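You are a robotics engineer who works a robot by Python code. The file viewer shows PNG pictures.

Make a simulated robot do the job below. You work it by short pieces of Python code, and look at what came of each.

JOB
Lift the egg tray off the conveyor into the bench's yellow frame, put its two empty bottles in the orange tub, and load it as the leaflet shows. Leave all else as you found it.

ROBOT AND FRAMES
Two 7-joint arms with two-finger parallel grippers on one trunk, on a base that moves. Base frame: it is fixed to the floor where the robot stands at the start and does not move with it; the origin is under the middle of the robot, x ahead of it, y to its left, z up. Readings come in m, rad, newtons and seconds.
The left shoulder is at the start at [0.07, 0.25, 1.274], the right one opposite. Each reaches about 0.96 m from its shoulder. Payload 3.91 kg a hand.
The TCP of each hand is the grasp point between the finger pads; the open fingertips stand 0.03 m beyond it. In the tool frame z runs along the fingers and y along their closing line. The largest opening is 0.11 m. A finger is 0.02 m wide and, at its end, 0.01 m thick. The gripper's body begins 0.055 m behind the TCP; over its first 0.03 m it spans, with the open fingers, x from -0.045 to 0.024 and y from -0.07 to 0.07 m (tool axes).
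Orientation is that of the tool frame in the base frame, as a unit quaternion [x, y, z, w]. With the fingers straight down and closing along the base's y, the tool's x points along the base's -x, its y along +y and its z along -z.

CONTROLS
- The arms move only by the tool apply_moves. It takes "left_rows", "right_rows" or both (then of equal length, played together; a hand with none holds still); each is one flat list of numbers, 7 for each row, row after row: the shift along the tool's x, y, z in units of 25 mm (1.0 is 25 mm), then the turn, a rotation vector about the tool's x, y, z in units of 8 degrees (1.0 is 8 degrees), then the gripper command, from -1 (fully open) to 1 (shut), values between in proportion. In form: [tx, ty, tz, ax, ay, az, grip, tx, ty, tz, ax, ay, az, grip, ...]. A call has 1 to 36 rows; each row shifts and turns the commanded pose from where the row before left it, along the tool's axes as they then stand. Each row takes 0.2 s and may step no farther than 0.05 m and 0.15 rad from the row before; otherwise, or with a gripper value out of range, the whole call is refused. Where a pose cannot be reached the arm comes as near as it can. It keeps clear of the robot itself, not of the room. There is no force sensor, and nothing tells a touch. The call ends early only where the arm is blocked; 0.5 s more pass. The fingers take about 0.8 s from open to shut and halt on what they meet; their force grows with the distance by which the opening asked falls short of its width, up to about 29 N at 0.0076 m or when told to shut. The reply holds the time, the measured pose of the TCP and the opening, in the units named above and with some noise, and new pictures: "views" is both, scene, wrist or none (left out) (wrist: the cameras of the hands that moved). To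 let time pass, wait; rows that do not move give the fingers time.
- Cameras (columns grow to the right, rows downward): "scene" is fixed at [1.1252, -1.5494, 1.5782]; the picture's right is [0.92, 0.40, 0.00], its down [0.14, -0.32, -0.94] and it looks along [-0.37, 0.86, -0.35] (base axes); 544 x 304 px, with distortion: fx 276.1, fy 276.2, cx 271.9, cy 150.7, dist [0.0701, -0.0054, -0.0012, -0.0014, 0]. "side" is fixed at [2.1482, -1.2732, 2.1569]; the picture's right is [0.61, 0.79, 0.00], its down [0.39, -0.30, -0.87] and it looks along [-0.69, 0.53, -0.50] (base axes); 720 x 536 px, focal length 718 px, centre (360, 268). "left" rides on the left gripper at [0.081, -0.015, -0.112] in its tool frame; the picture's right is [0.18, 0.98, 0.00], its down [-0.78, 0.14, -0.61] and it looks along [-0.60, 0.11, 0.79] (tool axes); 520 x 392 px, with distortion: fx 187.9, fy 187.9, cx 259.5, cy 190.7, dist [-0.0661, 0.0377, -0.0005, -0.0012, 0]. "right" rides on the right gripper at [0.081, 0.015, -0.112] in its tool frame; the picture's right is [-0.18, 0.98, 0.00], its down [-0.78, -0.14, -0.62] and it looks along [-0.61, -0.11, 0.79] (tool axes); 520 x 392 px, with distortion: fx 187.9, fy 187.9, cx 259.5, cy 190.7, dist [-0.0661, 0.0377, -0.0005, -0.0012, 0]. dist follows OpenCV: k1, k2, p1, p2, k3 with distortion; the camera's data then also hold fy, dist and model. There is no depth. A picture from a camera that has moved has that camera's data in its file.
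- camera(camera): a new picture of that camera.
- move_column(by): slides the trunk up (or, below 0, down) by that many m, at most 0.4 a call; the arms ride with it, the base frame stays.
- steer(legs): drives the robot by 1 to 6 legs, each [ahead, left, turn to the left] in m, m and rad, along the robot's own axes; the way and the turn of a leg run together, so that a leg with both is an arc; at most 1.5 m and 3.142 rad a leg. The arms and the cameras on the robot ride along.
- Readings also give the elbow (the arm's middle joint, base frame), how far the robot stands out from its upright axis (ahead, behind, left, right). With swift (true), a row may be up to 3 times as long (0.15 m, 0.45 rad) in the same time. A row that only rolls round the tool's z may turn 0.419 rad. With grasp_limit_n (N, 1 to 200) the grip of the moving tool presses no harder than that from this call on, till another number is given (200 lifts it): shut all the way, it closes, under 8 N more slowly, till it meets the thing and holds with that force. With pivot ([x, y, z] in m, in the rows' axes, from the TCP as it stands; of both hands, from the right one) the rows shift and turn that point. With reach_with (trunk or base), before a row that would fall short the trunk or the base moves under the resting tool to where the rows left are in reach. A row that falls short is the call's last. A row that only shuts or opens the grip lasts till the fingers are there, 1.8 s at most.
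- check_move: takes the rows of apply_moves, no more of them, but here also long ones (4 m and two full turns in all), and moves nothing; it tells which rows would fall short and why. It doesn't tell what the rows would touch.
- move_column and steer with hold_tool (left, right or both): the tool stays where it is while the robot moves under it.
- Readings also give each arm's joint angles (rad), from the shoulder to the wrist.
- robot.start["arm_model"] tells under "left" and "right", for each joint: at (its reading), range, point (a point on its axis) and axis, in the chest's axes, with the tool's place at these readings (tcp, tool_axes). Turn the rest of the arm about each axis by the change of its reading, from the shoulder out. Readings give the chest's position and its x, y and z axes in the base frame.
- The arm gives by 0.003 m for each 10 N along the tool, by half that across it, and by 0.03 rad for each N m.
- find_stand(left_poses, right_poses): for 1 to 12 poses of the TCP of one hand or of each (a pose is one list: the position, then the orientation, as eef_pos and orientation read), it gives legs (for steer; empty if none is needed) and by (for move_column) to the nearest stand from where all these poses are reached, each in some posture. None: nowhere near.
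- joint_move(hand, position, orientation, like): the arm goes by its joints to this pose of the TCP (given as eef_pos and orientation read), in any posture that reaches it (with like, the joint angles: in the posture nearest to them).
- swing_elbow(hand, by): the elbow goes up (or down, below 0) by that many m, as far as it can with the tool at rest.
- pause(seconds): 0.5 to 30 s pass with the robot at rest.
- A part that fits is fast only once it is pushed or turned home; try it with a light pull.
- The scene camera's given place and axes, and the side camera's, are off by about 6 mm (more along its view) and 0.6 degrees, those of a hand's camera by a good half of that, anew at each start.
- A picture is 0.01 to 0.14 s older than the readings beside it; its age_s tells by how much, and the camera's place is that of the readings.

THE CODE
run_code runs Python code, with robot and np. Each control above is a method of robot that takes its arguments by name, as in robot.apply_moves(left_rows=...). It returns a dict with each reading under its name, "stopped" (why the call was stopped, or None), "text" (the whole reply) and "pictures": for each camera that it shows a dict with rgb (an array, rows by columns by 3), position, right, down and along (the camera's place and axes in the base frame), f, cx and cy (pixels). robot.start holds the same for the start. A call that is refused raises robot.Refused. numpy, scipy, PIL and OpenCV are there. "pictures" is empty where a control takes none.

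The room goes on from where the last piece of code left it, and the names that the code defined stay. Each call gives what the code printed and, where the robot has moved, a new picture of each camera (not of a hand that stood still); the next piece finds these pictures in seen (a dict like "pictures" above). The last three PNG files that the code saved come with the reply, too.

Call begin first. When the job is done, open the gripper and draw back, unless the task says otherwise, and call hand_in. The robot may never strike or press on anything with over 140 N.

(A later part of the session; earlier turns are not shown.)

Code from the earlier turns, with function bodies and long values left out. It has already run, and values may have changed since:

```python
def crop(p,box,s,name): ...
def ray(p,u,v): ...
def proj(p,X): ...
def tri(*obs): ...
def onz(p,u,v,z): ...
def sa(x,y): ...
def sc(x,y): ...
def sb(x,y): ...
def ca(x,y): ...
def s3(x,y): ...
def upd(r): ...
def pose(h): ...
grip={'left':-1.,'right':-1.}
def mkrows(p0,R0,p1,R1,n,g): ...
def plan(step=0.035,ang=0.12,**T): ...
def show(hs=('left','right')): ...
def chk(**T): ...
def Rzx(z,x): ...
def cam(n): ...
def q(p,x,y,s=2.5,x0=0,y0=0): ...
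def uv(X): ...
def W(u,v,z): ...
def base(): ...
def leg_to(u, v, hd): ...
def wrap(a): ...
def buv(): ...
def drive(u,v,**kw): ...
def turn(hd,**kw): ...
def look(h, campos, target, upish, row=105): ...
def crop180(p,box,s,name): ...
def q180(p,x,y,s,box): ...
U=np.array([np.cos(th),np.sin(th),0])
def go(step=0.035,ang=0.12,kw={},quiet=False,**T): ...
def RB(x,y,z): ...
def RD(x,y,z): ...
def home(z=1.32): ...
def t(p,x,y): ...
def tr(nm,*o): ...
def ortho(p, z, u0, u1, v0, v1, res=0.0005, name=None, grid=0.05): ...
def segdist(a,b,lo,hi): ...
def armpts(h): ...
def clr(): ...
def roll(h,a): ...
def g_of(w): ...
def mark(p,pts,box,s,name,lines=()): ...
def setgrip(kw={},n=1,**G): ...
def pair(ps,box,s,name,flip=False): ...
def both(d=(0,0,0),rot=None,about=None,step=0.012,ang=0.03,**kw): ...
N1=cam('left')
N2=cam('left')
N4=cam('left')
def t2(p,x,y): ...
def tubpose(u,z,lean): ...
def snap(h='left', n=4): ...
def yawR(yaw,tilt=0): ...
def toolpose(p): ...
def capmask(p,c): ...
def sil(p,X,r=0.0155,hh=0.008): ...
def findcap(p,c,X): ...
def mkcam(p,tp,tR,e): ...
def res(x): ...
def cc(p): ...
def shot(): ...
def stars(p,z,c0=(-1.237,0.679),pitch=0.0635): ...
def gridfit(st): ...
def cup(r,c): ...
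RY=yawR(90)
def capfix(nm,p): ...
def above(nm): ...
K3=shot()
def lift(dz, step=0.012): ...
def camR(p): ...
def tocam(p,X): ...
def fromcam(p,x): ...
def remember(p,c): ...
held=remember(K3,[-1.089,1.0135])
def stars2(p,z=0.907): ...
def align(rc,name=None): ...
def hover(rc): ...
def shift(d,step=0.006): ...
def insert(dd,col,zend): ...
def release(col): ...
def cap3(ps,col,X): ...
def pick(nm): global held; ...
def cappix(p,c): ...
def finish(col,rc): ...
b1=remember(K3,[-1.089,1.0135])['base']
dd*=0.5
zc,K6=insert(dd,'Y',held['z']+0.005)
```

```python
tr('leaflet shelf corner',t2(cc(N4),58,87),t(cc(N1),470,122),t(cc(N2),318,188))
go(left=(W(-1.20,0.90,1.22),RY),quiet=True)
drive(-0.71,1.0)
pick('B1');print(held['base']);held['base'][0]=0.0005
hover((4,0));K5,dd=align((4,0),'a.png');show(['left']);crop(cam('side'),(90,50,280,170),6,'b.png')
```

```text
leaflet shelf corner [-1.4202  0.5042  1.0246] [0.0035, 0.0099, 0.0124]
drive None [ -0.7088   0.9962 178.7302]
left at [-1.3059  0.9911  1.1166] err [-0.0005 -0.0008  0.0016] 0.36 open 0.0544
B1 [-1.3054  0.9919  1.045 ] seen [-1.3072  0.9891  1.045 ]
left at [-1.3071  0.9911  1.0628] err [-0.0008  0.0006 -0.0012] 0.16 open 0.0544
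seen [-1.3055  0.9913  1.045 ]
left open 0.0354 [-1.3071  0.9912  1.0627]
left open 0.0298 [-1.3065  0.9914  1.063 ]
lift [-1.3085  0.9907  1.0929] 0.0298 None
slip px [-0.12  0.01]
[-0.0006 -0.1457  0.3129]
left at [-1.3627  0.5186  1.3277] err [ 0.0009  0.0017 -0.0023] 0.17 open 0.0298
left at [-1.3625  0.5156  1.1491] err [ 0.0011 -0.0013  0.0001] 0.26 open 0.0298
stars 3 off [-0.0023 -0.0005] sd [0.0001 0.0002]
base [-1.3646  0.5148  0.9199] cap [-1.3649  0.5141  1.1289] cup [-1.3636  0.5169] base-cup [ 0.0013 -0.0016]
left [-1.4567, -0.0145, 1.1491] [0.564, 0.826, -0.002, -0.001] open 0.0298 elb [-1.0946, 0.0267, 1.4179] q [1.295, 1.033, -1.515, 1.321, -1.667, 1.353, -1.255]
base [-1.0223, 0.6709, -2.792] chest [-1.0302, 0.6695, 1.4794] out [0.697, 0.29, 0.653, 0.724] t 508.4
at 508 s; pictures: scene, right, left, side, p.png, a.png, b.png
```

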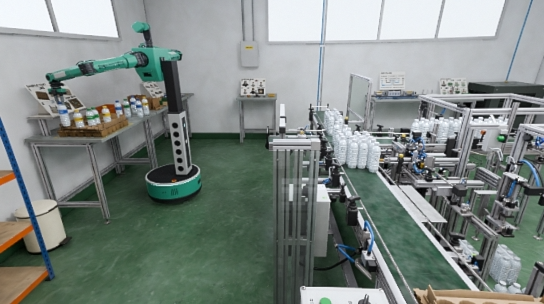

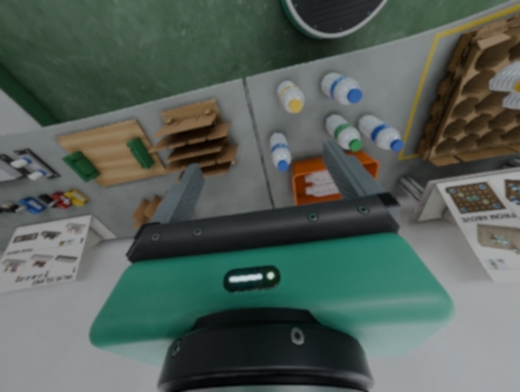

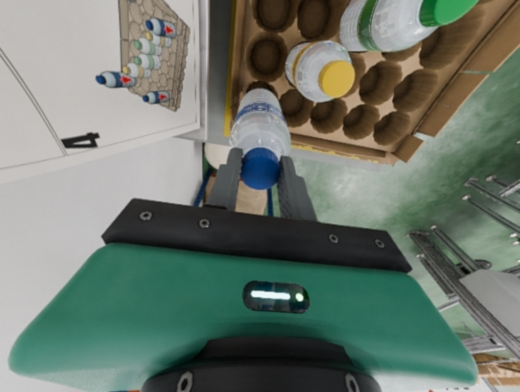

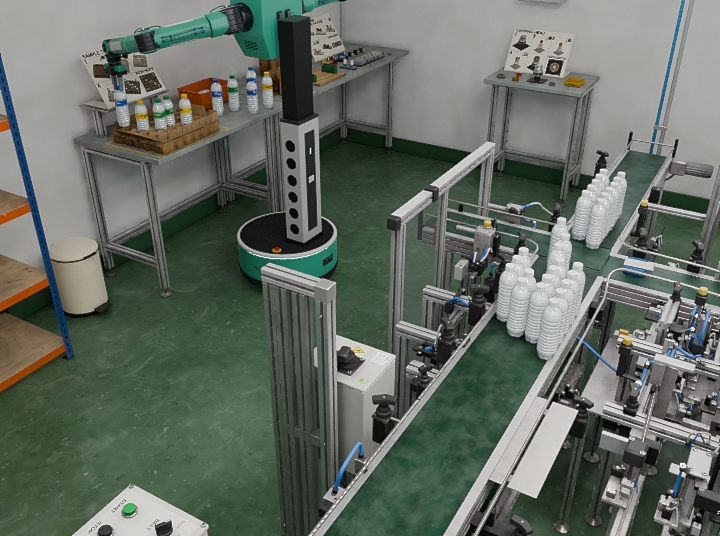

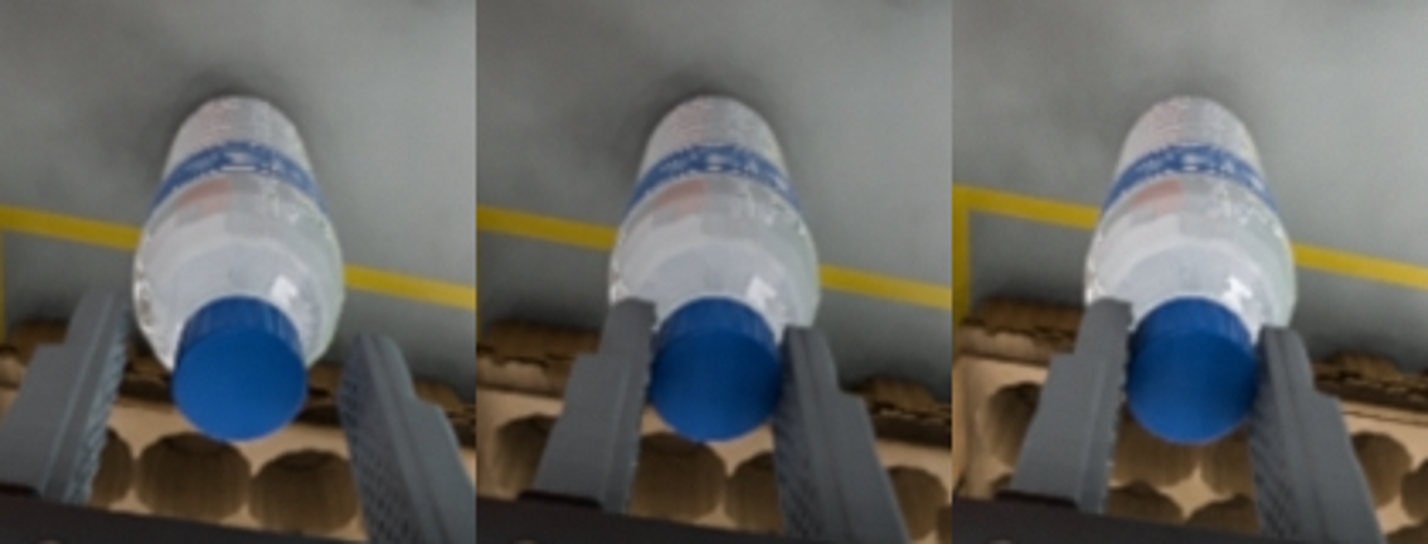

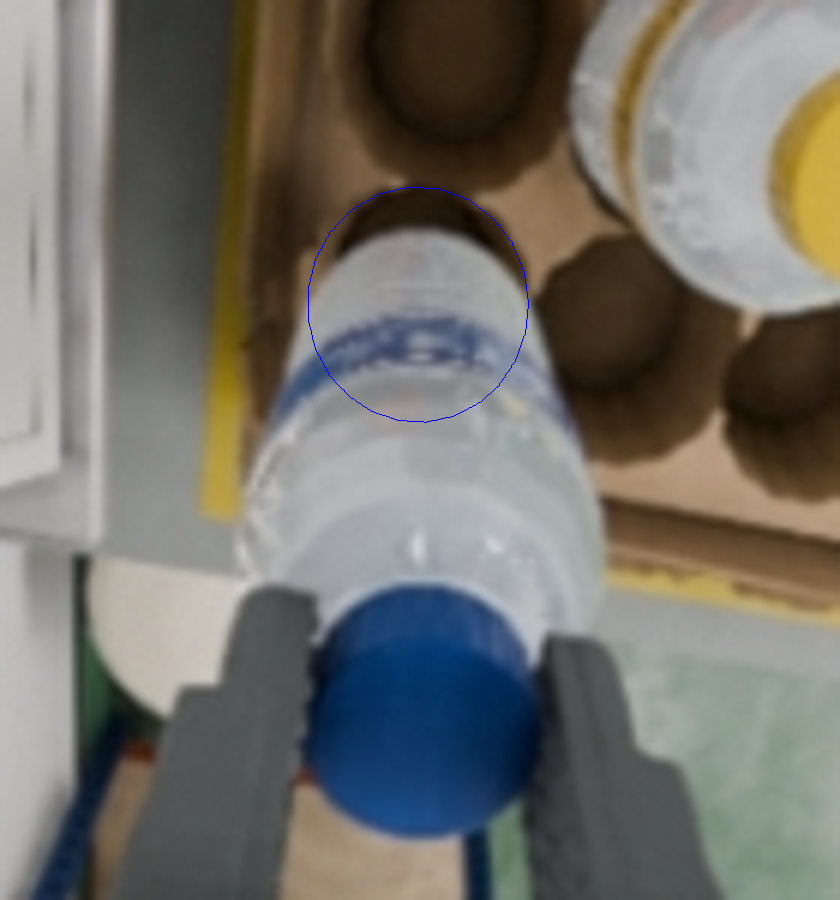

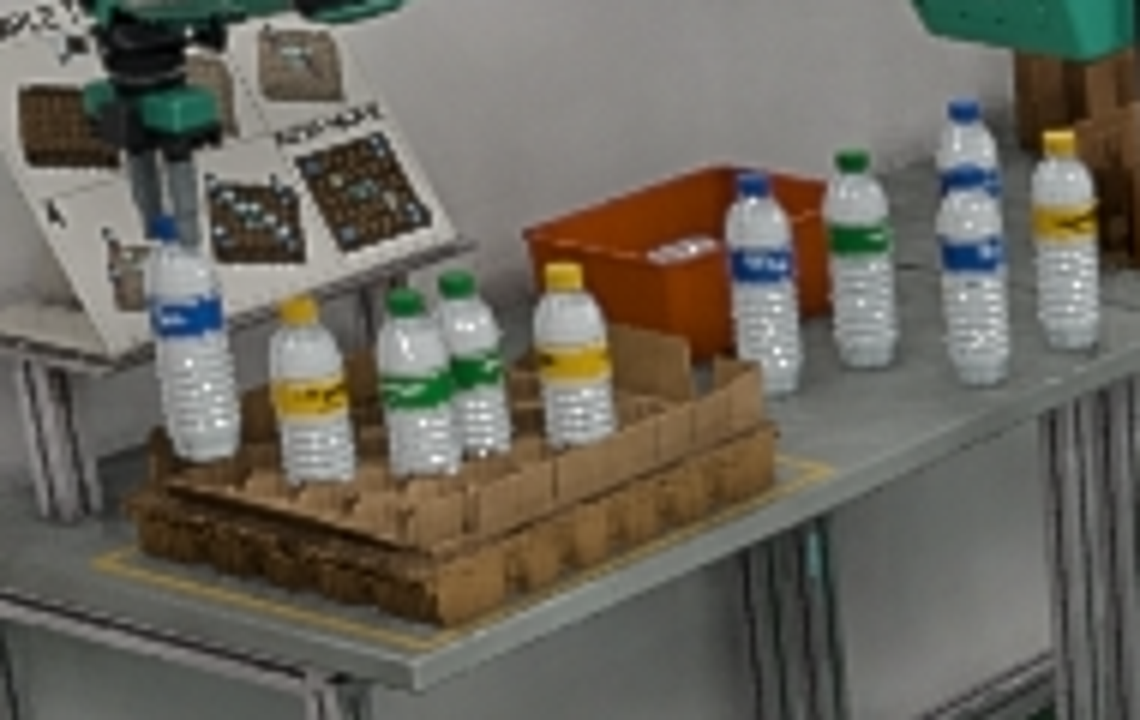

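```python
dd[0]*=0.6
zc,K6=insert(dd,'B',held['z']+0.005)
assert zc<held['z']+0.006
def finish(col,rc,dv=-0.07,name='f.png'):
    a,b,c_=release(col);pair([a,b,c_],(190,60,330,220),3.4,name)
    c=cup(*rc);go(left=(W(c[0]+0.02,c[1]+dv,1.17),RY),quiet=True);d_=shot()
    print('seated',cap3([b,c_,d_],col,W(*c,1.050)),'cup',c.round(4))
finish('B',(4,0),dv=-0.03)
go(left=(W(-1.28,0.75,1.22),RY),quiet=True)
drive(-0.70,1.15)
pick('B2');print(held['base']);held['base'][0]=0.0005
hover((4,5));K5,dd=align((4,5),'a.png');show(['left']);crop(cam('side'),(90,50,280,170),6,'b.png')
```

```text
z 1.123 at [-1.3632  0.5182  1.1213] lag -0.0017 cap px [-0.02 -0.02] 0.0298
z 1.098 at [-1.3648  0.5166  1.0965] lag -0.0015 cap px [-0.09 -0.01] 0.0298
z 1.079 at [-1.3655  0.5175  1.0781] lag -0.0009 cap px [-0.07 -0.02] 0.0298
z 1.068 at [-1.364   0.5177  1.0695] lag 0.0015 cap px [-0.11  0.  ] 0.0298
left open 0.0331 [-1.3646  0.5169  1.0683]
left open 0.0502 [-1.3648  0.517   1.0683]
cap px move [-1.61 -0.23]
seated (array([-1.3654,  0.5184,  1.0567]), [0.0006, 0.0004, 0.0009]) cup [-1.3636  0.5169]
drive None [ -0.701    1.1518 178.501 ]
left at [-1.2437  1.1089  1.116 ] err [-0.0015  0.003   0.001 ] 0.26 open 0.0549
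B2 [-1.2422  1.1059  1.0451] seen [-1.2438  1.1052  1.045 ]
left at [-1.241   1.1051  1.0638] err [ 0.002  -0.0005 -0.0002] 0.26 open 0.0549
seen [-1.2425  1.1058  1.045 ]
left open 0.0362 [-1.2408  1.1051  1.064 ]
left open 0.0293 [-1.241   1.1052  1.0641]
lift [-1.2418  1.1065  1.0953] 0.0293 None
slip px [ 0.17 -0.06]
[-0.0011 -0.1438  0.3133]
left at [-1.3652  0.8353  1.3299] err [ 0.0008 -0.0006 -0.0001] 0.36 open 0.0293
left at [-1.3685  0.8379  1.1519] err [-0.0024  0.002   0.0018] 0.28 open 0.0293
stars 2 off [-0.0014  0.0006] sd [0.0004 0.0002]
base [-1.3671  0.8354  0.9238] cap [-1.369   0.8375  1.1328] cup [-1.366   0.8359] base-cup [ 0.0003 -0.0011]
left [-1.5794, 0.2836, 1.1519] [0.565, 0.825, -0.001, 0.002] open 0.0293 elb [-1.218, 0.2024, 1.4006] q [1.295, 0.819, -1.491, 1.45, -1.749, 1.429, -0.911]
base [-1.0714, 0.8183, -2.796] chest [-1.0786, 0.8138, 1.4769] out [0.714, 0.29, 0.603, 0.725] t 540.1
at 540 s; pictures: scene, right, left, side, p.png, a.png, b.png
```

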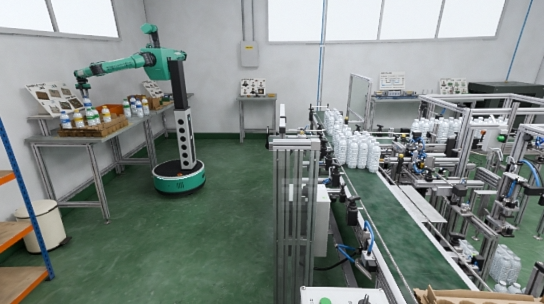

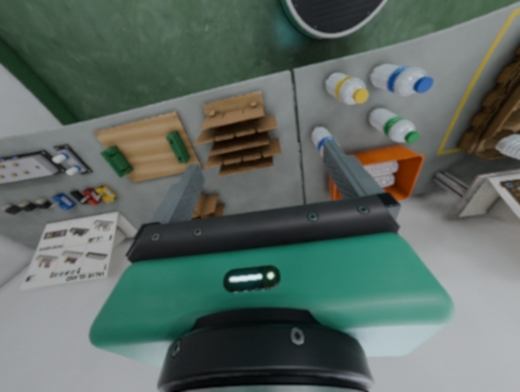

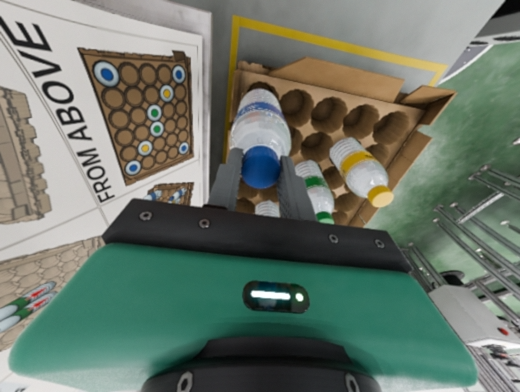

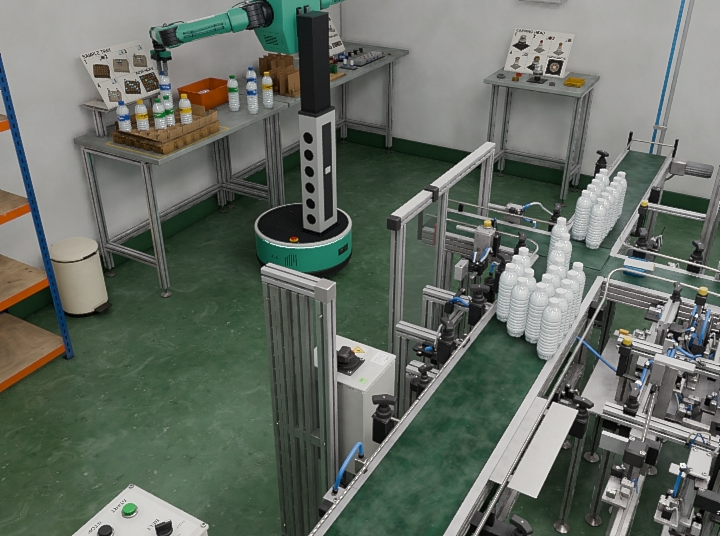

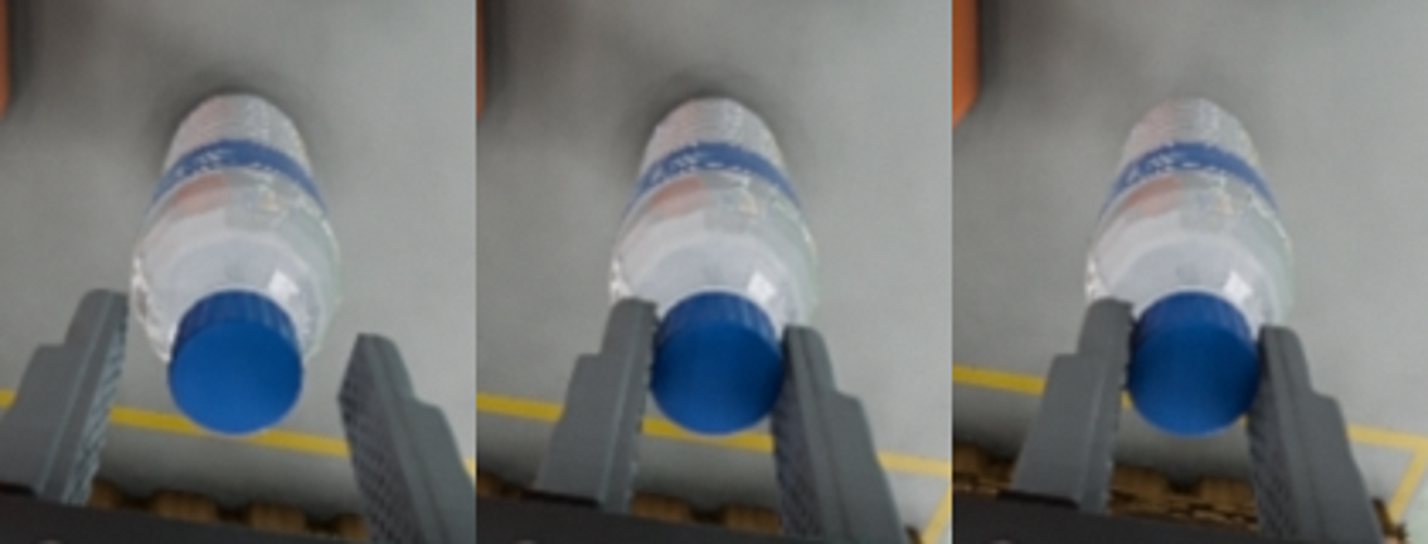

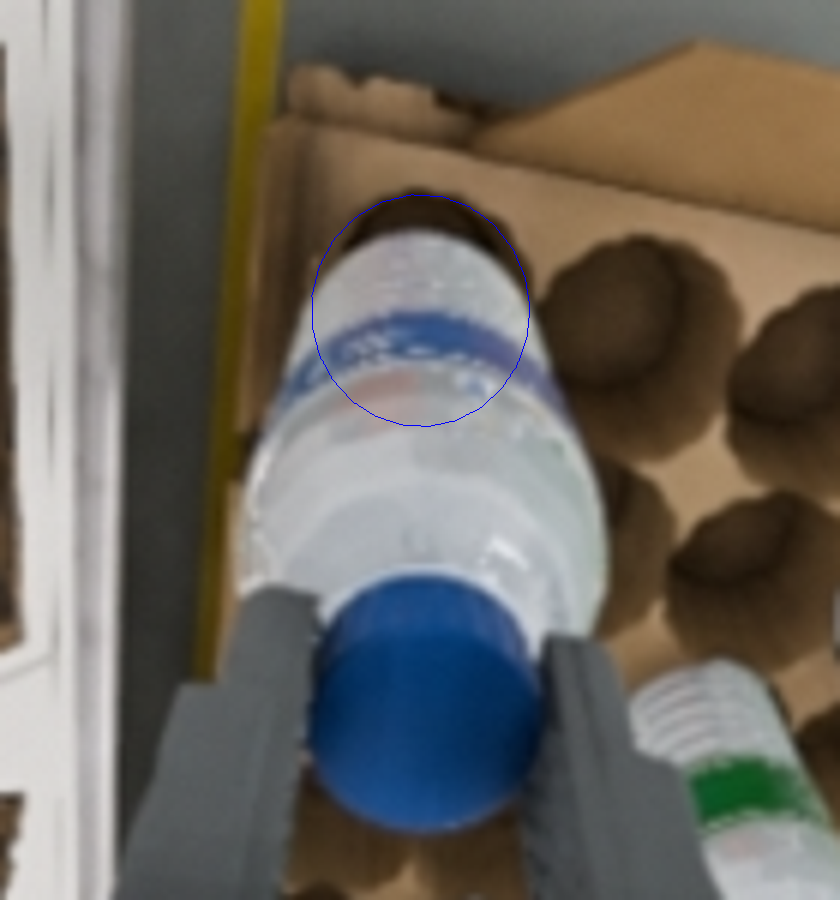

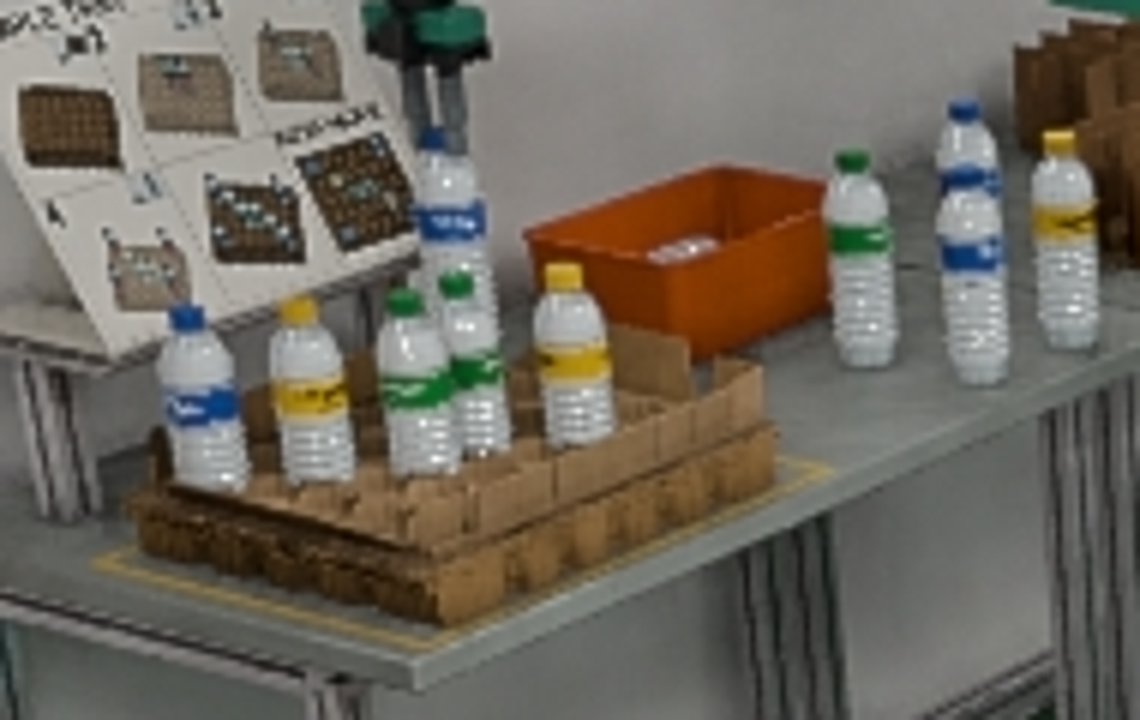

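```python
zc,K6=insert(dd,'B',held['z']+0.005)
assert zc<held['z']+0.006
finish('B',(4,5))
go(left=(W(-1.25,0.90,1.22),RY),quiet=True)
drive(-0.63,1.17)
pick('B3');print(held['base']);held['base'][0]=0.0005
hover((0,0));K5,dd=align((0,0),'a.png');show(['left']);crop(cam('side'),(90,50,280,170),6,'b.png')
```

```text
z 1.1241 at [-1.3668  0.8386  1.1222] lag -0.0019 cap px [0.09 0.05] 0.0293
z 1.0991 at [-1.3689  0.8394  1.0984] lag -0.0007 cap px [0.03 0.07] 0.0293
z 1.0801 at [-1.3666  0.8392  1.0792] lag -0.0009 cap px [0.04 0.03] 0.0293
z 1.0691 at [-1.3673  0.8386  1.0716] lag 0.0025 cap px [0.19 0.1 ] 0.0293
left open 0.0324 [-1.3685  0.8389  1.0678]
left open 0.0505 [-1.3687  0.8386  1.068 ]
cap px move [-0.57  1.43]
seated (array([-1.3677,  0.8371,  1.0507]), [0.0005, 0.0006, 0.0001]) cup [-1.366   0.8359]
drive None [ -0.6317   1.169  178.2718]
left at [-1.0872  1.2363  1.1168] err [ 0.0025 -0.      0.0018] 0.16 open 0.0542
B3 [-1.0897  1.2363  1.0451] seen [-1.0901  1.2351  1.045 ]
left at [-1.0913  1.2375  1.064 ] err [-0.0014  0.0018  0.    ] 0.14 open 0.0542
seen [-1.0888  1.2366  1.045 ]
left open 0.0355 [-1.0915  1.2376  1.0641]
left open 0.0299 [-1.0914  1.2376  1.0643]
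lift [-1.0925  1.2383  1.0922] 0.0299 None
slip px [-0.46 -0.15]
[ 0.0014 -0.1432  0.3132]
left at [-1.1124  0.5174  1.3269] err [-0.0041 -0.0015 -0.0031] 0.2 open 0.0299
left at [-1.1068  0.5183  1.1507] err [ 0.0015 -0.0006  0.0004] 0.2 open 0.0299
stars 2 off [-0.0025 -0.0004] sd [0.0001 0.0002]
base [-1.106   0.5167  0.9245] cap [-1.1055  0.518   1.1335] cup [-1.1084  0.5189] base-cup [ 0.0049 -0.0018]
left [-1.2195, 0.0808, 1.1507] [0.565, 0.825, 0.001, 0.001] open 0.0299 elb [-0.8921, 0.2149, 1.4609] q [1.126, 1.52, -1.454, 1.543, -1.585, 1.243, -1.527]
base [-1.0136, 0.8595, -2.8] chest [-1.0166, 0.8584, 1.4772] out [0.517, 0.29, 0.717, 0.723] t 576.6
at 577 s; pictures: scene, right, left, side, p.png, a.png, b.png
```

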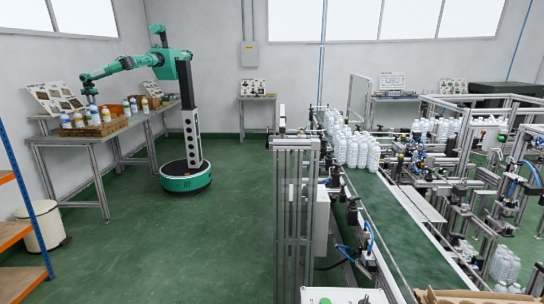

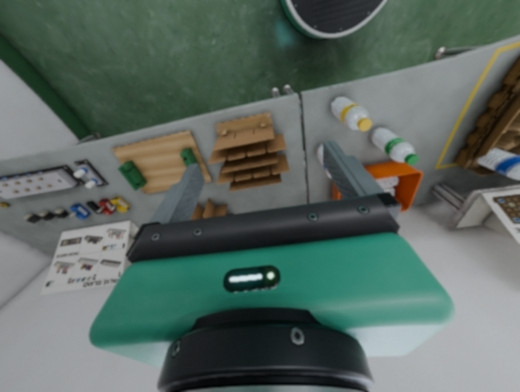

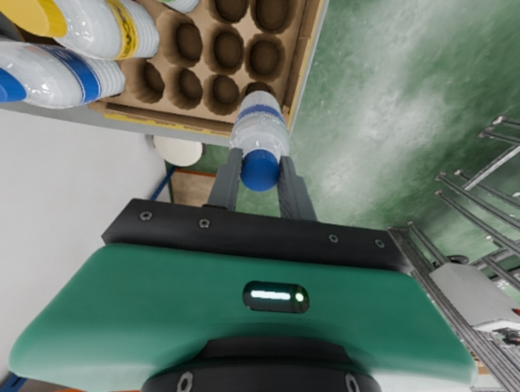

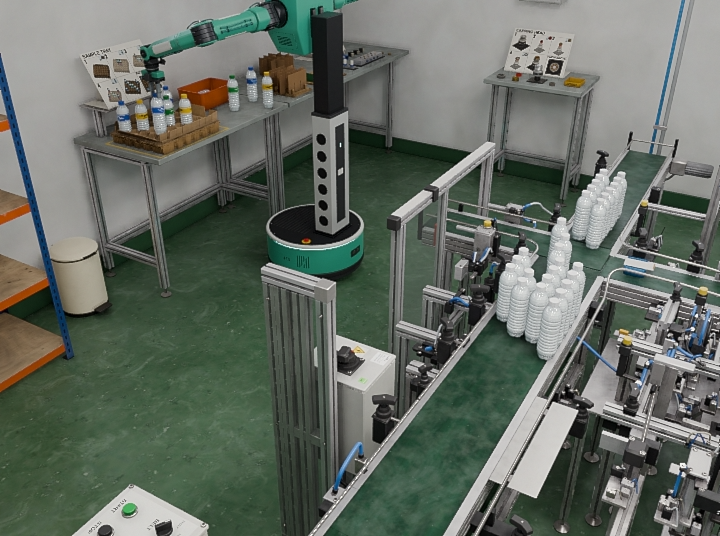

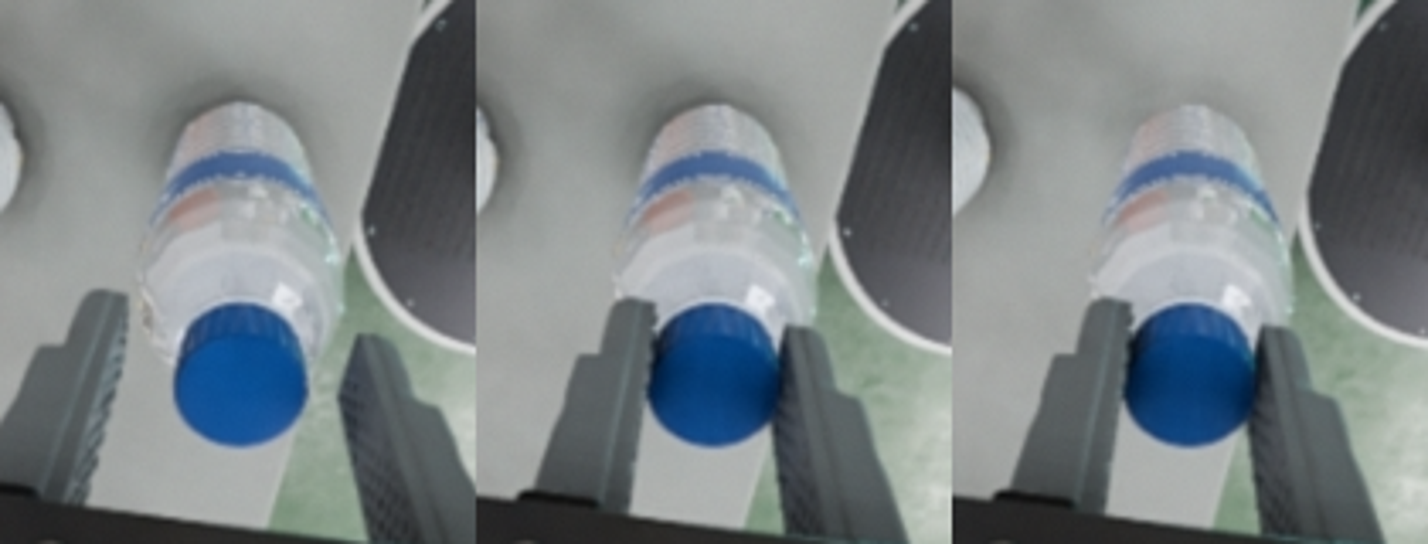

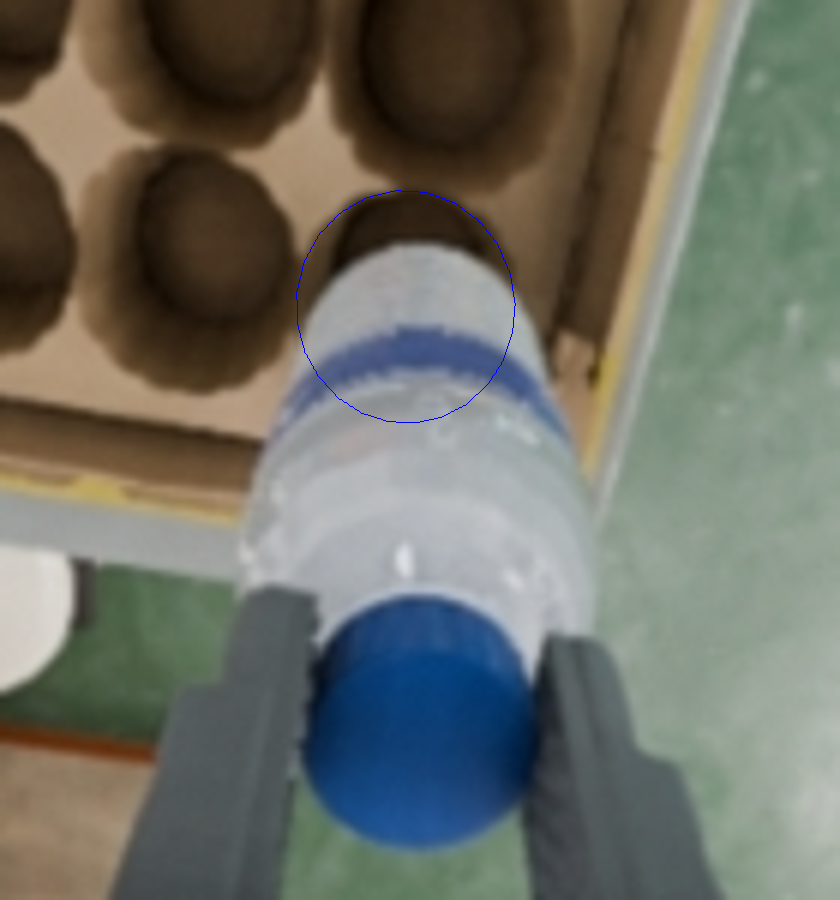

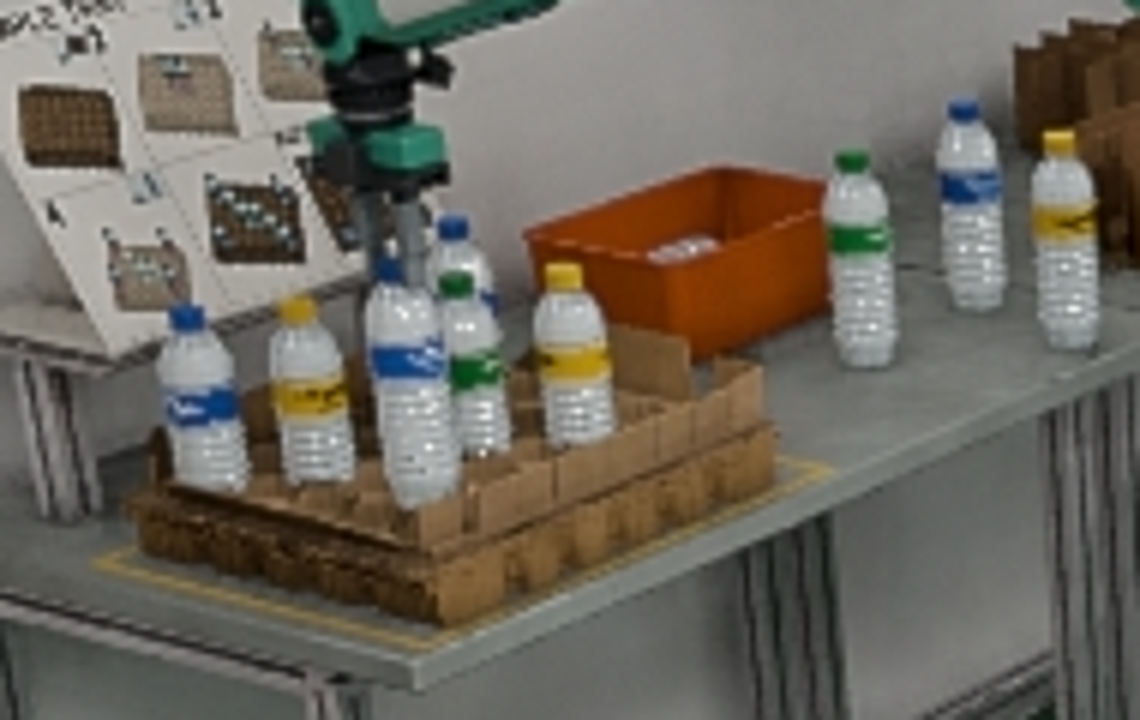

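```python
shift(W(-0.0038,0.0042,0));K5,dd=align((0,0),'a.png')
```

```text
stars 1 off [-0.0023 -0.0008] sd [0. 0.]
base [-1.11    0.5215  0.9243] cap [-1.1096  0.5228  1.1333] cup [-1.1084  0.5189] base-cup [0.0006 0.0034]
at 577 s; pictures: scene, left, side, a.png
```

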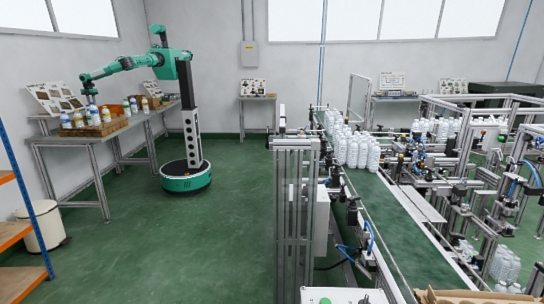

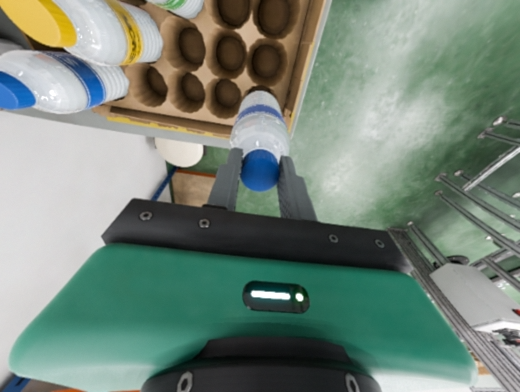

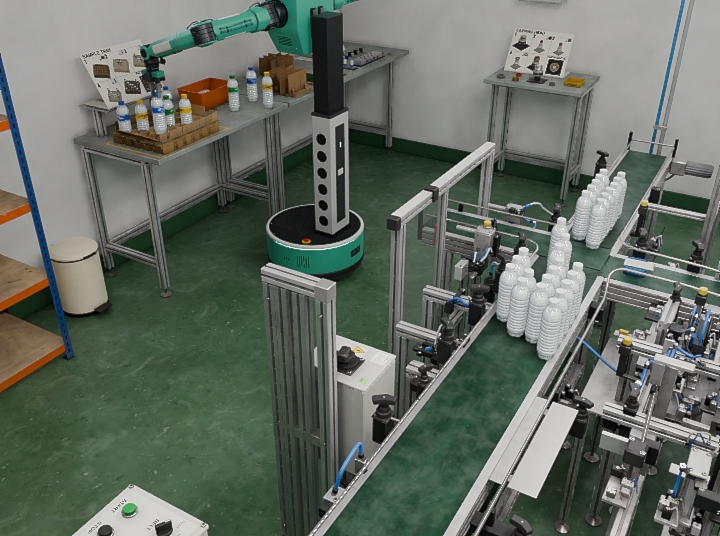

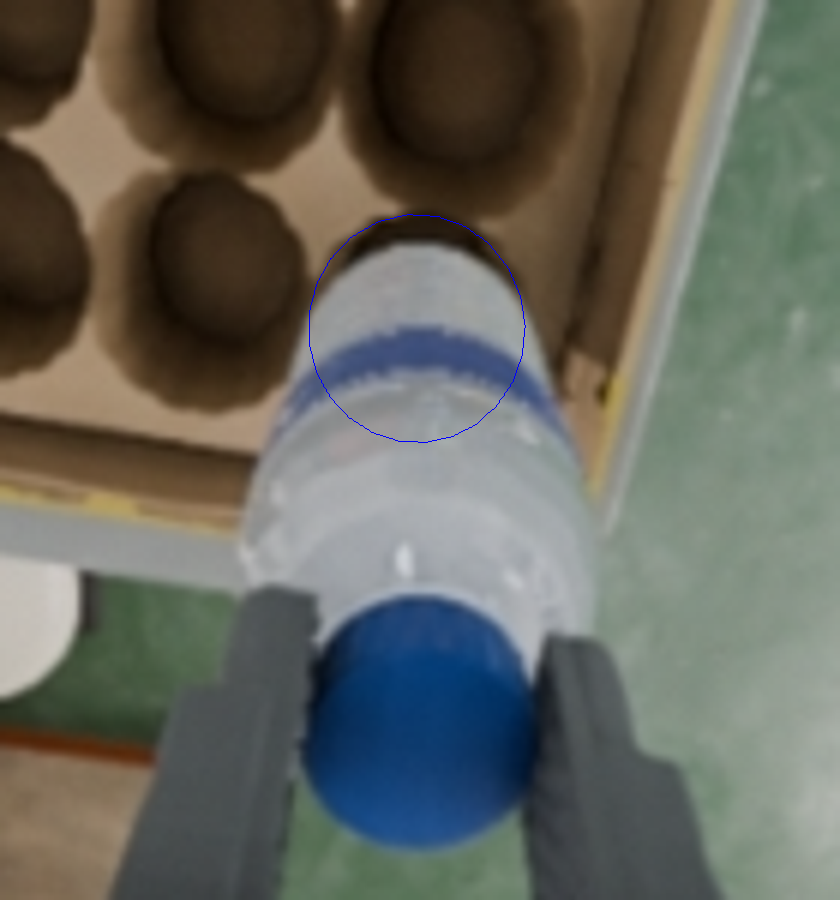

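```python
zc,K6=insert(np.array([0,-0.0015]),'B',held['z']+0.005)
assert zc<held['z']+0.006
finish('B',(0,0),dv=-0.05)
go(left=(W(-1.15,0.90,1.22),RY),quiet=True)
drive(-0.65,1.35)
pick('B4');print(held['base']);held['base'][0]=0.0005
hover((0,5));K5,dd=align((0,5),'a.png');show(['left']);crop(cam('side'),(90,50,280,170),6,'b.png')
```

```text
z 1.1243 at [-1.1112  0.52    1.1255] lag 0.0012 cap px [ 0.19 -0.01] 0.0299
z 1.0993 at [-1.1113  0.5214  1.0993] lag 0.0 cap px [ 0.24 -0.  ] 0.0299
z 1.0803 at [-1.1117  0.5205  1.0817] lag 0.0014 cap px [ 0.24 -0.03] 0.0299
z 1.0693 at [-1.1106  0.52    1.0704] lag 0.0011 cap px [ 0.22 -0.04] 0.0299
left open 0.0327 [-1.1119  0.5204  1.0706]
left open 0.0499 [-1.1116  0.5194  1.071 ]
cap px move [1.05 0.02]
seated (array([-1.1102,  0.5179,  1.0514]), [0.0003, 0.0004, 0.0002]) cup [-1.1084  0.5189]
drive None [ -0.6482   1.3494 178.5583]
left at [-1.2408  1.426   1.1153] err [0.0019 0.0011 0.0003] 0.28 open 0.0547
B4 [-1.2427  1.4249  1.045 ] seen [-1.2426  1.4264  1.045 ]
left at [-1.2438  1.4255  1.0645] err [-0.0012 -0.0001  0.0005] 0.26 open 0.0547
seen [-1.2428  1.4262  1.045 ]
left open 0.036 [-1.244   1.4257  1.0645]
left open 0.0295 [-1.2441  1.4258  1.0645]
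lift [-1.2441  1.4257  1.096 ] 0.0295 None
slip px [ 0.08 -0.02]
[ 0.001  -0.1457  0.3137]
left at [-1.1095  0.8366  1.3307] err [ 0.0013 -0.0013  0.0007] 0.33 open 0.0295
left at [-1.1135  0.8375  1.1488] err [-0.0027 -0.0004 -0.0017] 0.42 open 0.0295
stars 4 off [-0.0022  0.    ] sd [0.001  0.0001]
base [-1.1124  0.8399  0.9192] cap [-1.1122  0.8383  1.1282] cup [-1.1109  0.8379] base-cup [0.0007 0.002 ]
left [-1.3417, 0.3758, 1.1488] [0.564, 0.826, 0.003, -0.002] open 0.0295 elb [-0.9865, 0.3735, 1.4511] q [1.066, 1.494, -1.396, 1.892, -1.71, 1.267, -1.133]
base [-1.094, 1.0215, -2.795] chest [-1.0999, 1.0198, 1.474] out [0.506, 0.29, 0.717, 0.724] t 615.5
at 615 s; pictures: scene, right, left, side, p.png, a.png, b.png
```

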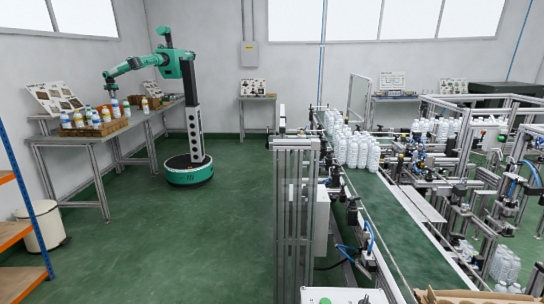

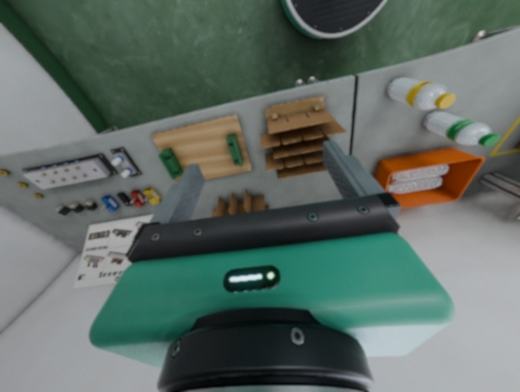

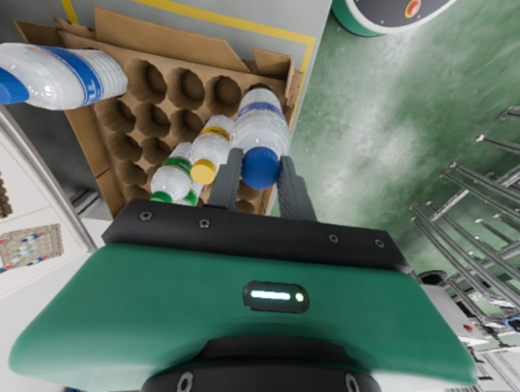

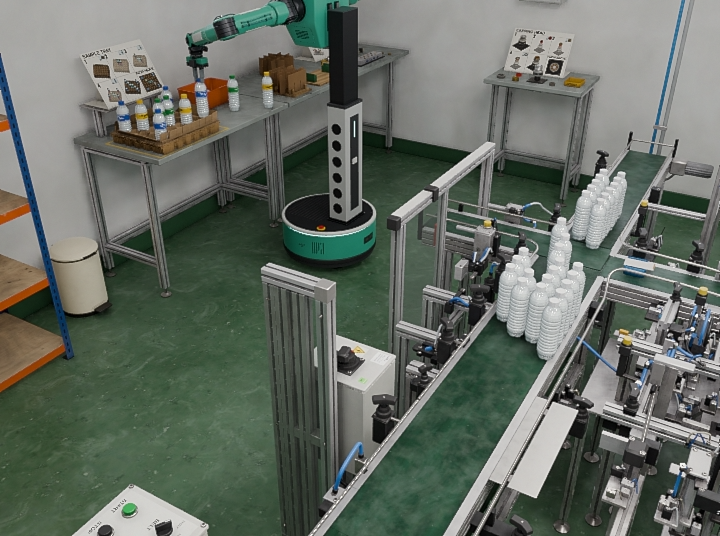

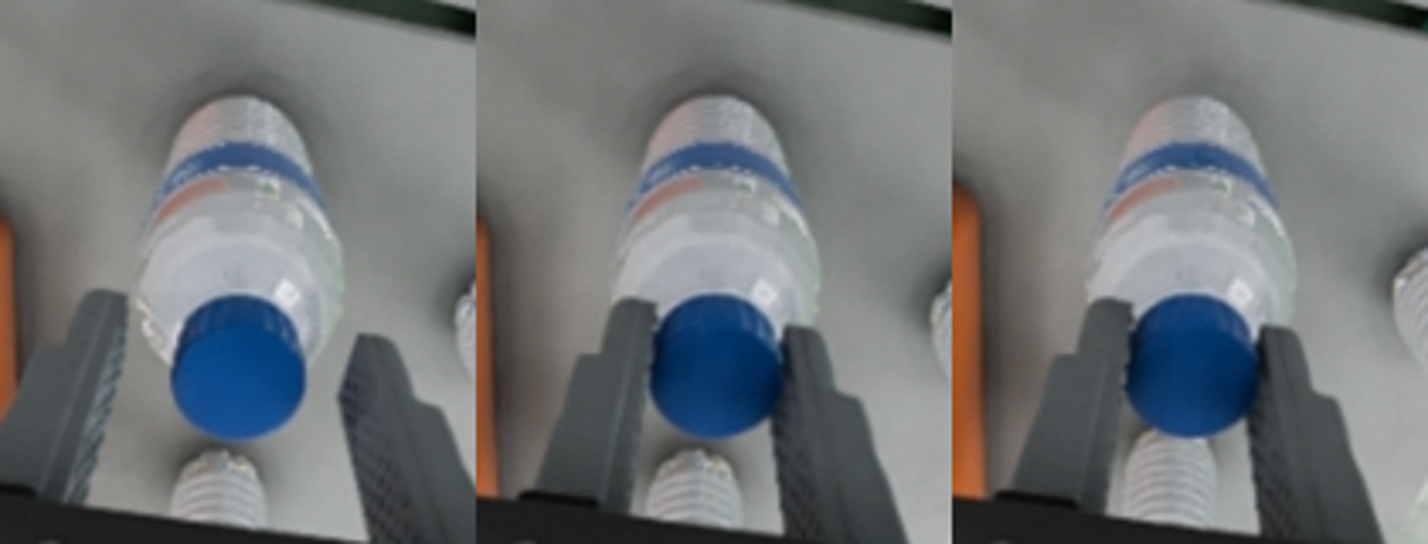

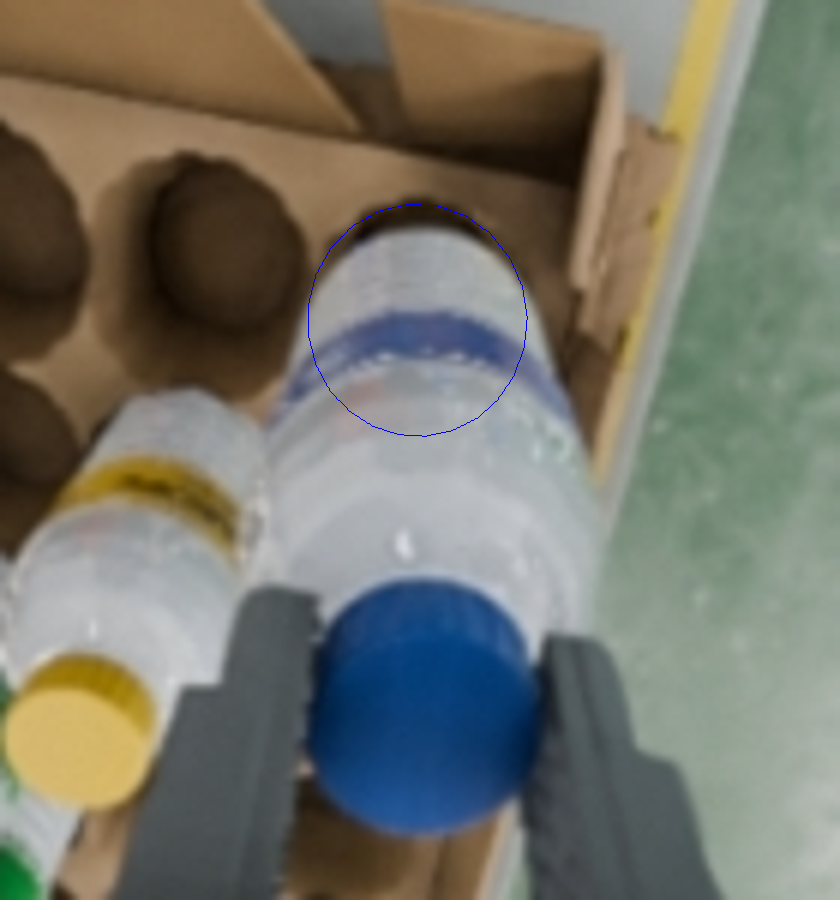

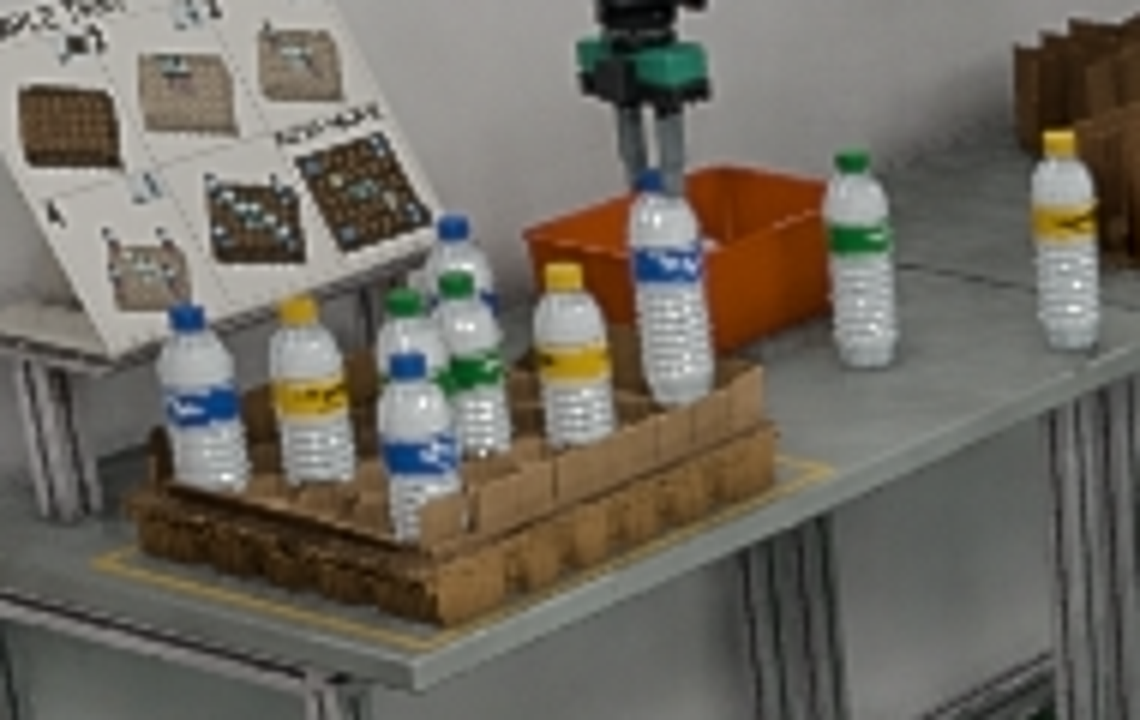

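```python
dd*=0.6
zc,K6=insert(dd,'B',held['z']+0.005)
assert zc<held['z']+0.006
finish('B',(0,5))
grip['left']=-1.
go(left=(W(-1.15,0.85,1.30),RY),quiet=True)
drive(-0.70,0.92)
FV=[]
for cp,tg in [((-1.20,0.56,1.48),(-1.22,0.62,0.9)),((-1.20,0.82,1.48),(-1.22,0.74,0.9)),((-1.22,0.68,1.55),(-1.21,0.68,0.9))]:
    T=look('left',W(*cp),W(*tg),U,row=100);go(left=T,quiet=True);FV.append(shot())
for col,rc in [('G',(2,2)),('G',(2,3)),('Y',(3,1)),('Y',(1,4)),('B',(4,0)),('B',(4,5)),('B',(0,0)),('B',(0,5))]:
    try: print(col,rc,cap3(FV,col,W(*cup(*rc),1.051)),cup(*rc).round(4))
    except Exception as e: print(col,rc,'err',e)
crop180(FV[2],(100,10,420,210),4,'a.png')
```

```text
z 1.1245 at [-1.1132  0.836   1.1249] lag 0.0004 cap px [ 0.09 -0.02] 0.0295
z 1.0995 at [-1.1132  0.8372  1.0994] lag -0.0001 cap px [0.09 0.  ] 0.0295
z 1.0805 at [-1.1126  0.8371  1.0799] lag -0.0006 cap px [0.09 0.01] 0.0295
z 1.0695 at [-1.1134  0.8378  1.0706] lag 0.0011 cap px [0.09 0.01] 0.0295
left open 0.0322 [-1.1126  0.8374  1.0701]
left open 0.0495 [-1.1123  0.837   1.0701]
cap px move [-0.04 -0.32]
seated (array([-1.1118,  0.8375,  1.0502]), [0.0003, 0.0003, 0.0001]) cup [-1.1109  0.8379]
drive None [ -0.7033   0.9248 178.2718]
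G (2, 2) err Singular matrix
G (2, 3) err Singular matrix
Y (3, 1) (array([-1.2163,  0.7814,  1.4102]), [0.0]) [-1.3003  0.5812]
Y (1, 4) (array([-1.1714,  0.7935,  1.0195]), [0.0]) [-1.1742  0.7736]
B (4, 0) (array([-1.1608,  0.5692,  1.5933]), [0.0]) [-1.3636  0.5169]
B (4, 5) (array([-1.3678,  0.8367,  1.0517]), [0.0001, 0.0001]) [-1.366   0.8359]
B (0, 0) (array([-1.1086,  0.52  ,  1.0528]), [0.0007, 0.0004, 0.0011]) [-1.1084  0.5189]
B (0, 5) (array([-1.111 ,  0.8387,  1.0524]), [0.0, 0.0008, 0.0008]) [-1.1109  0.8379]
at 637 s; pictures: scene, right, left, side, f.png, a.png
```

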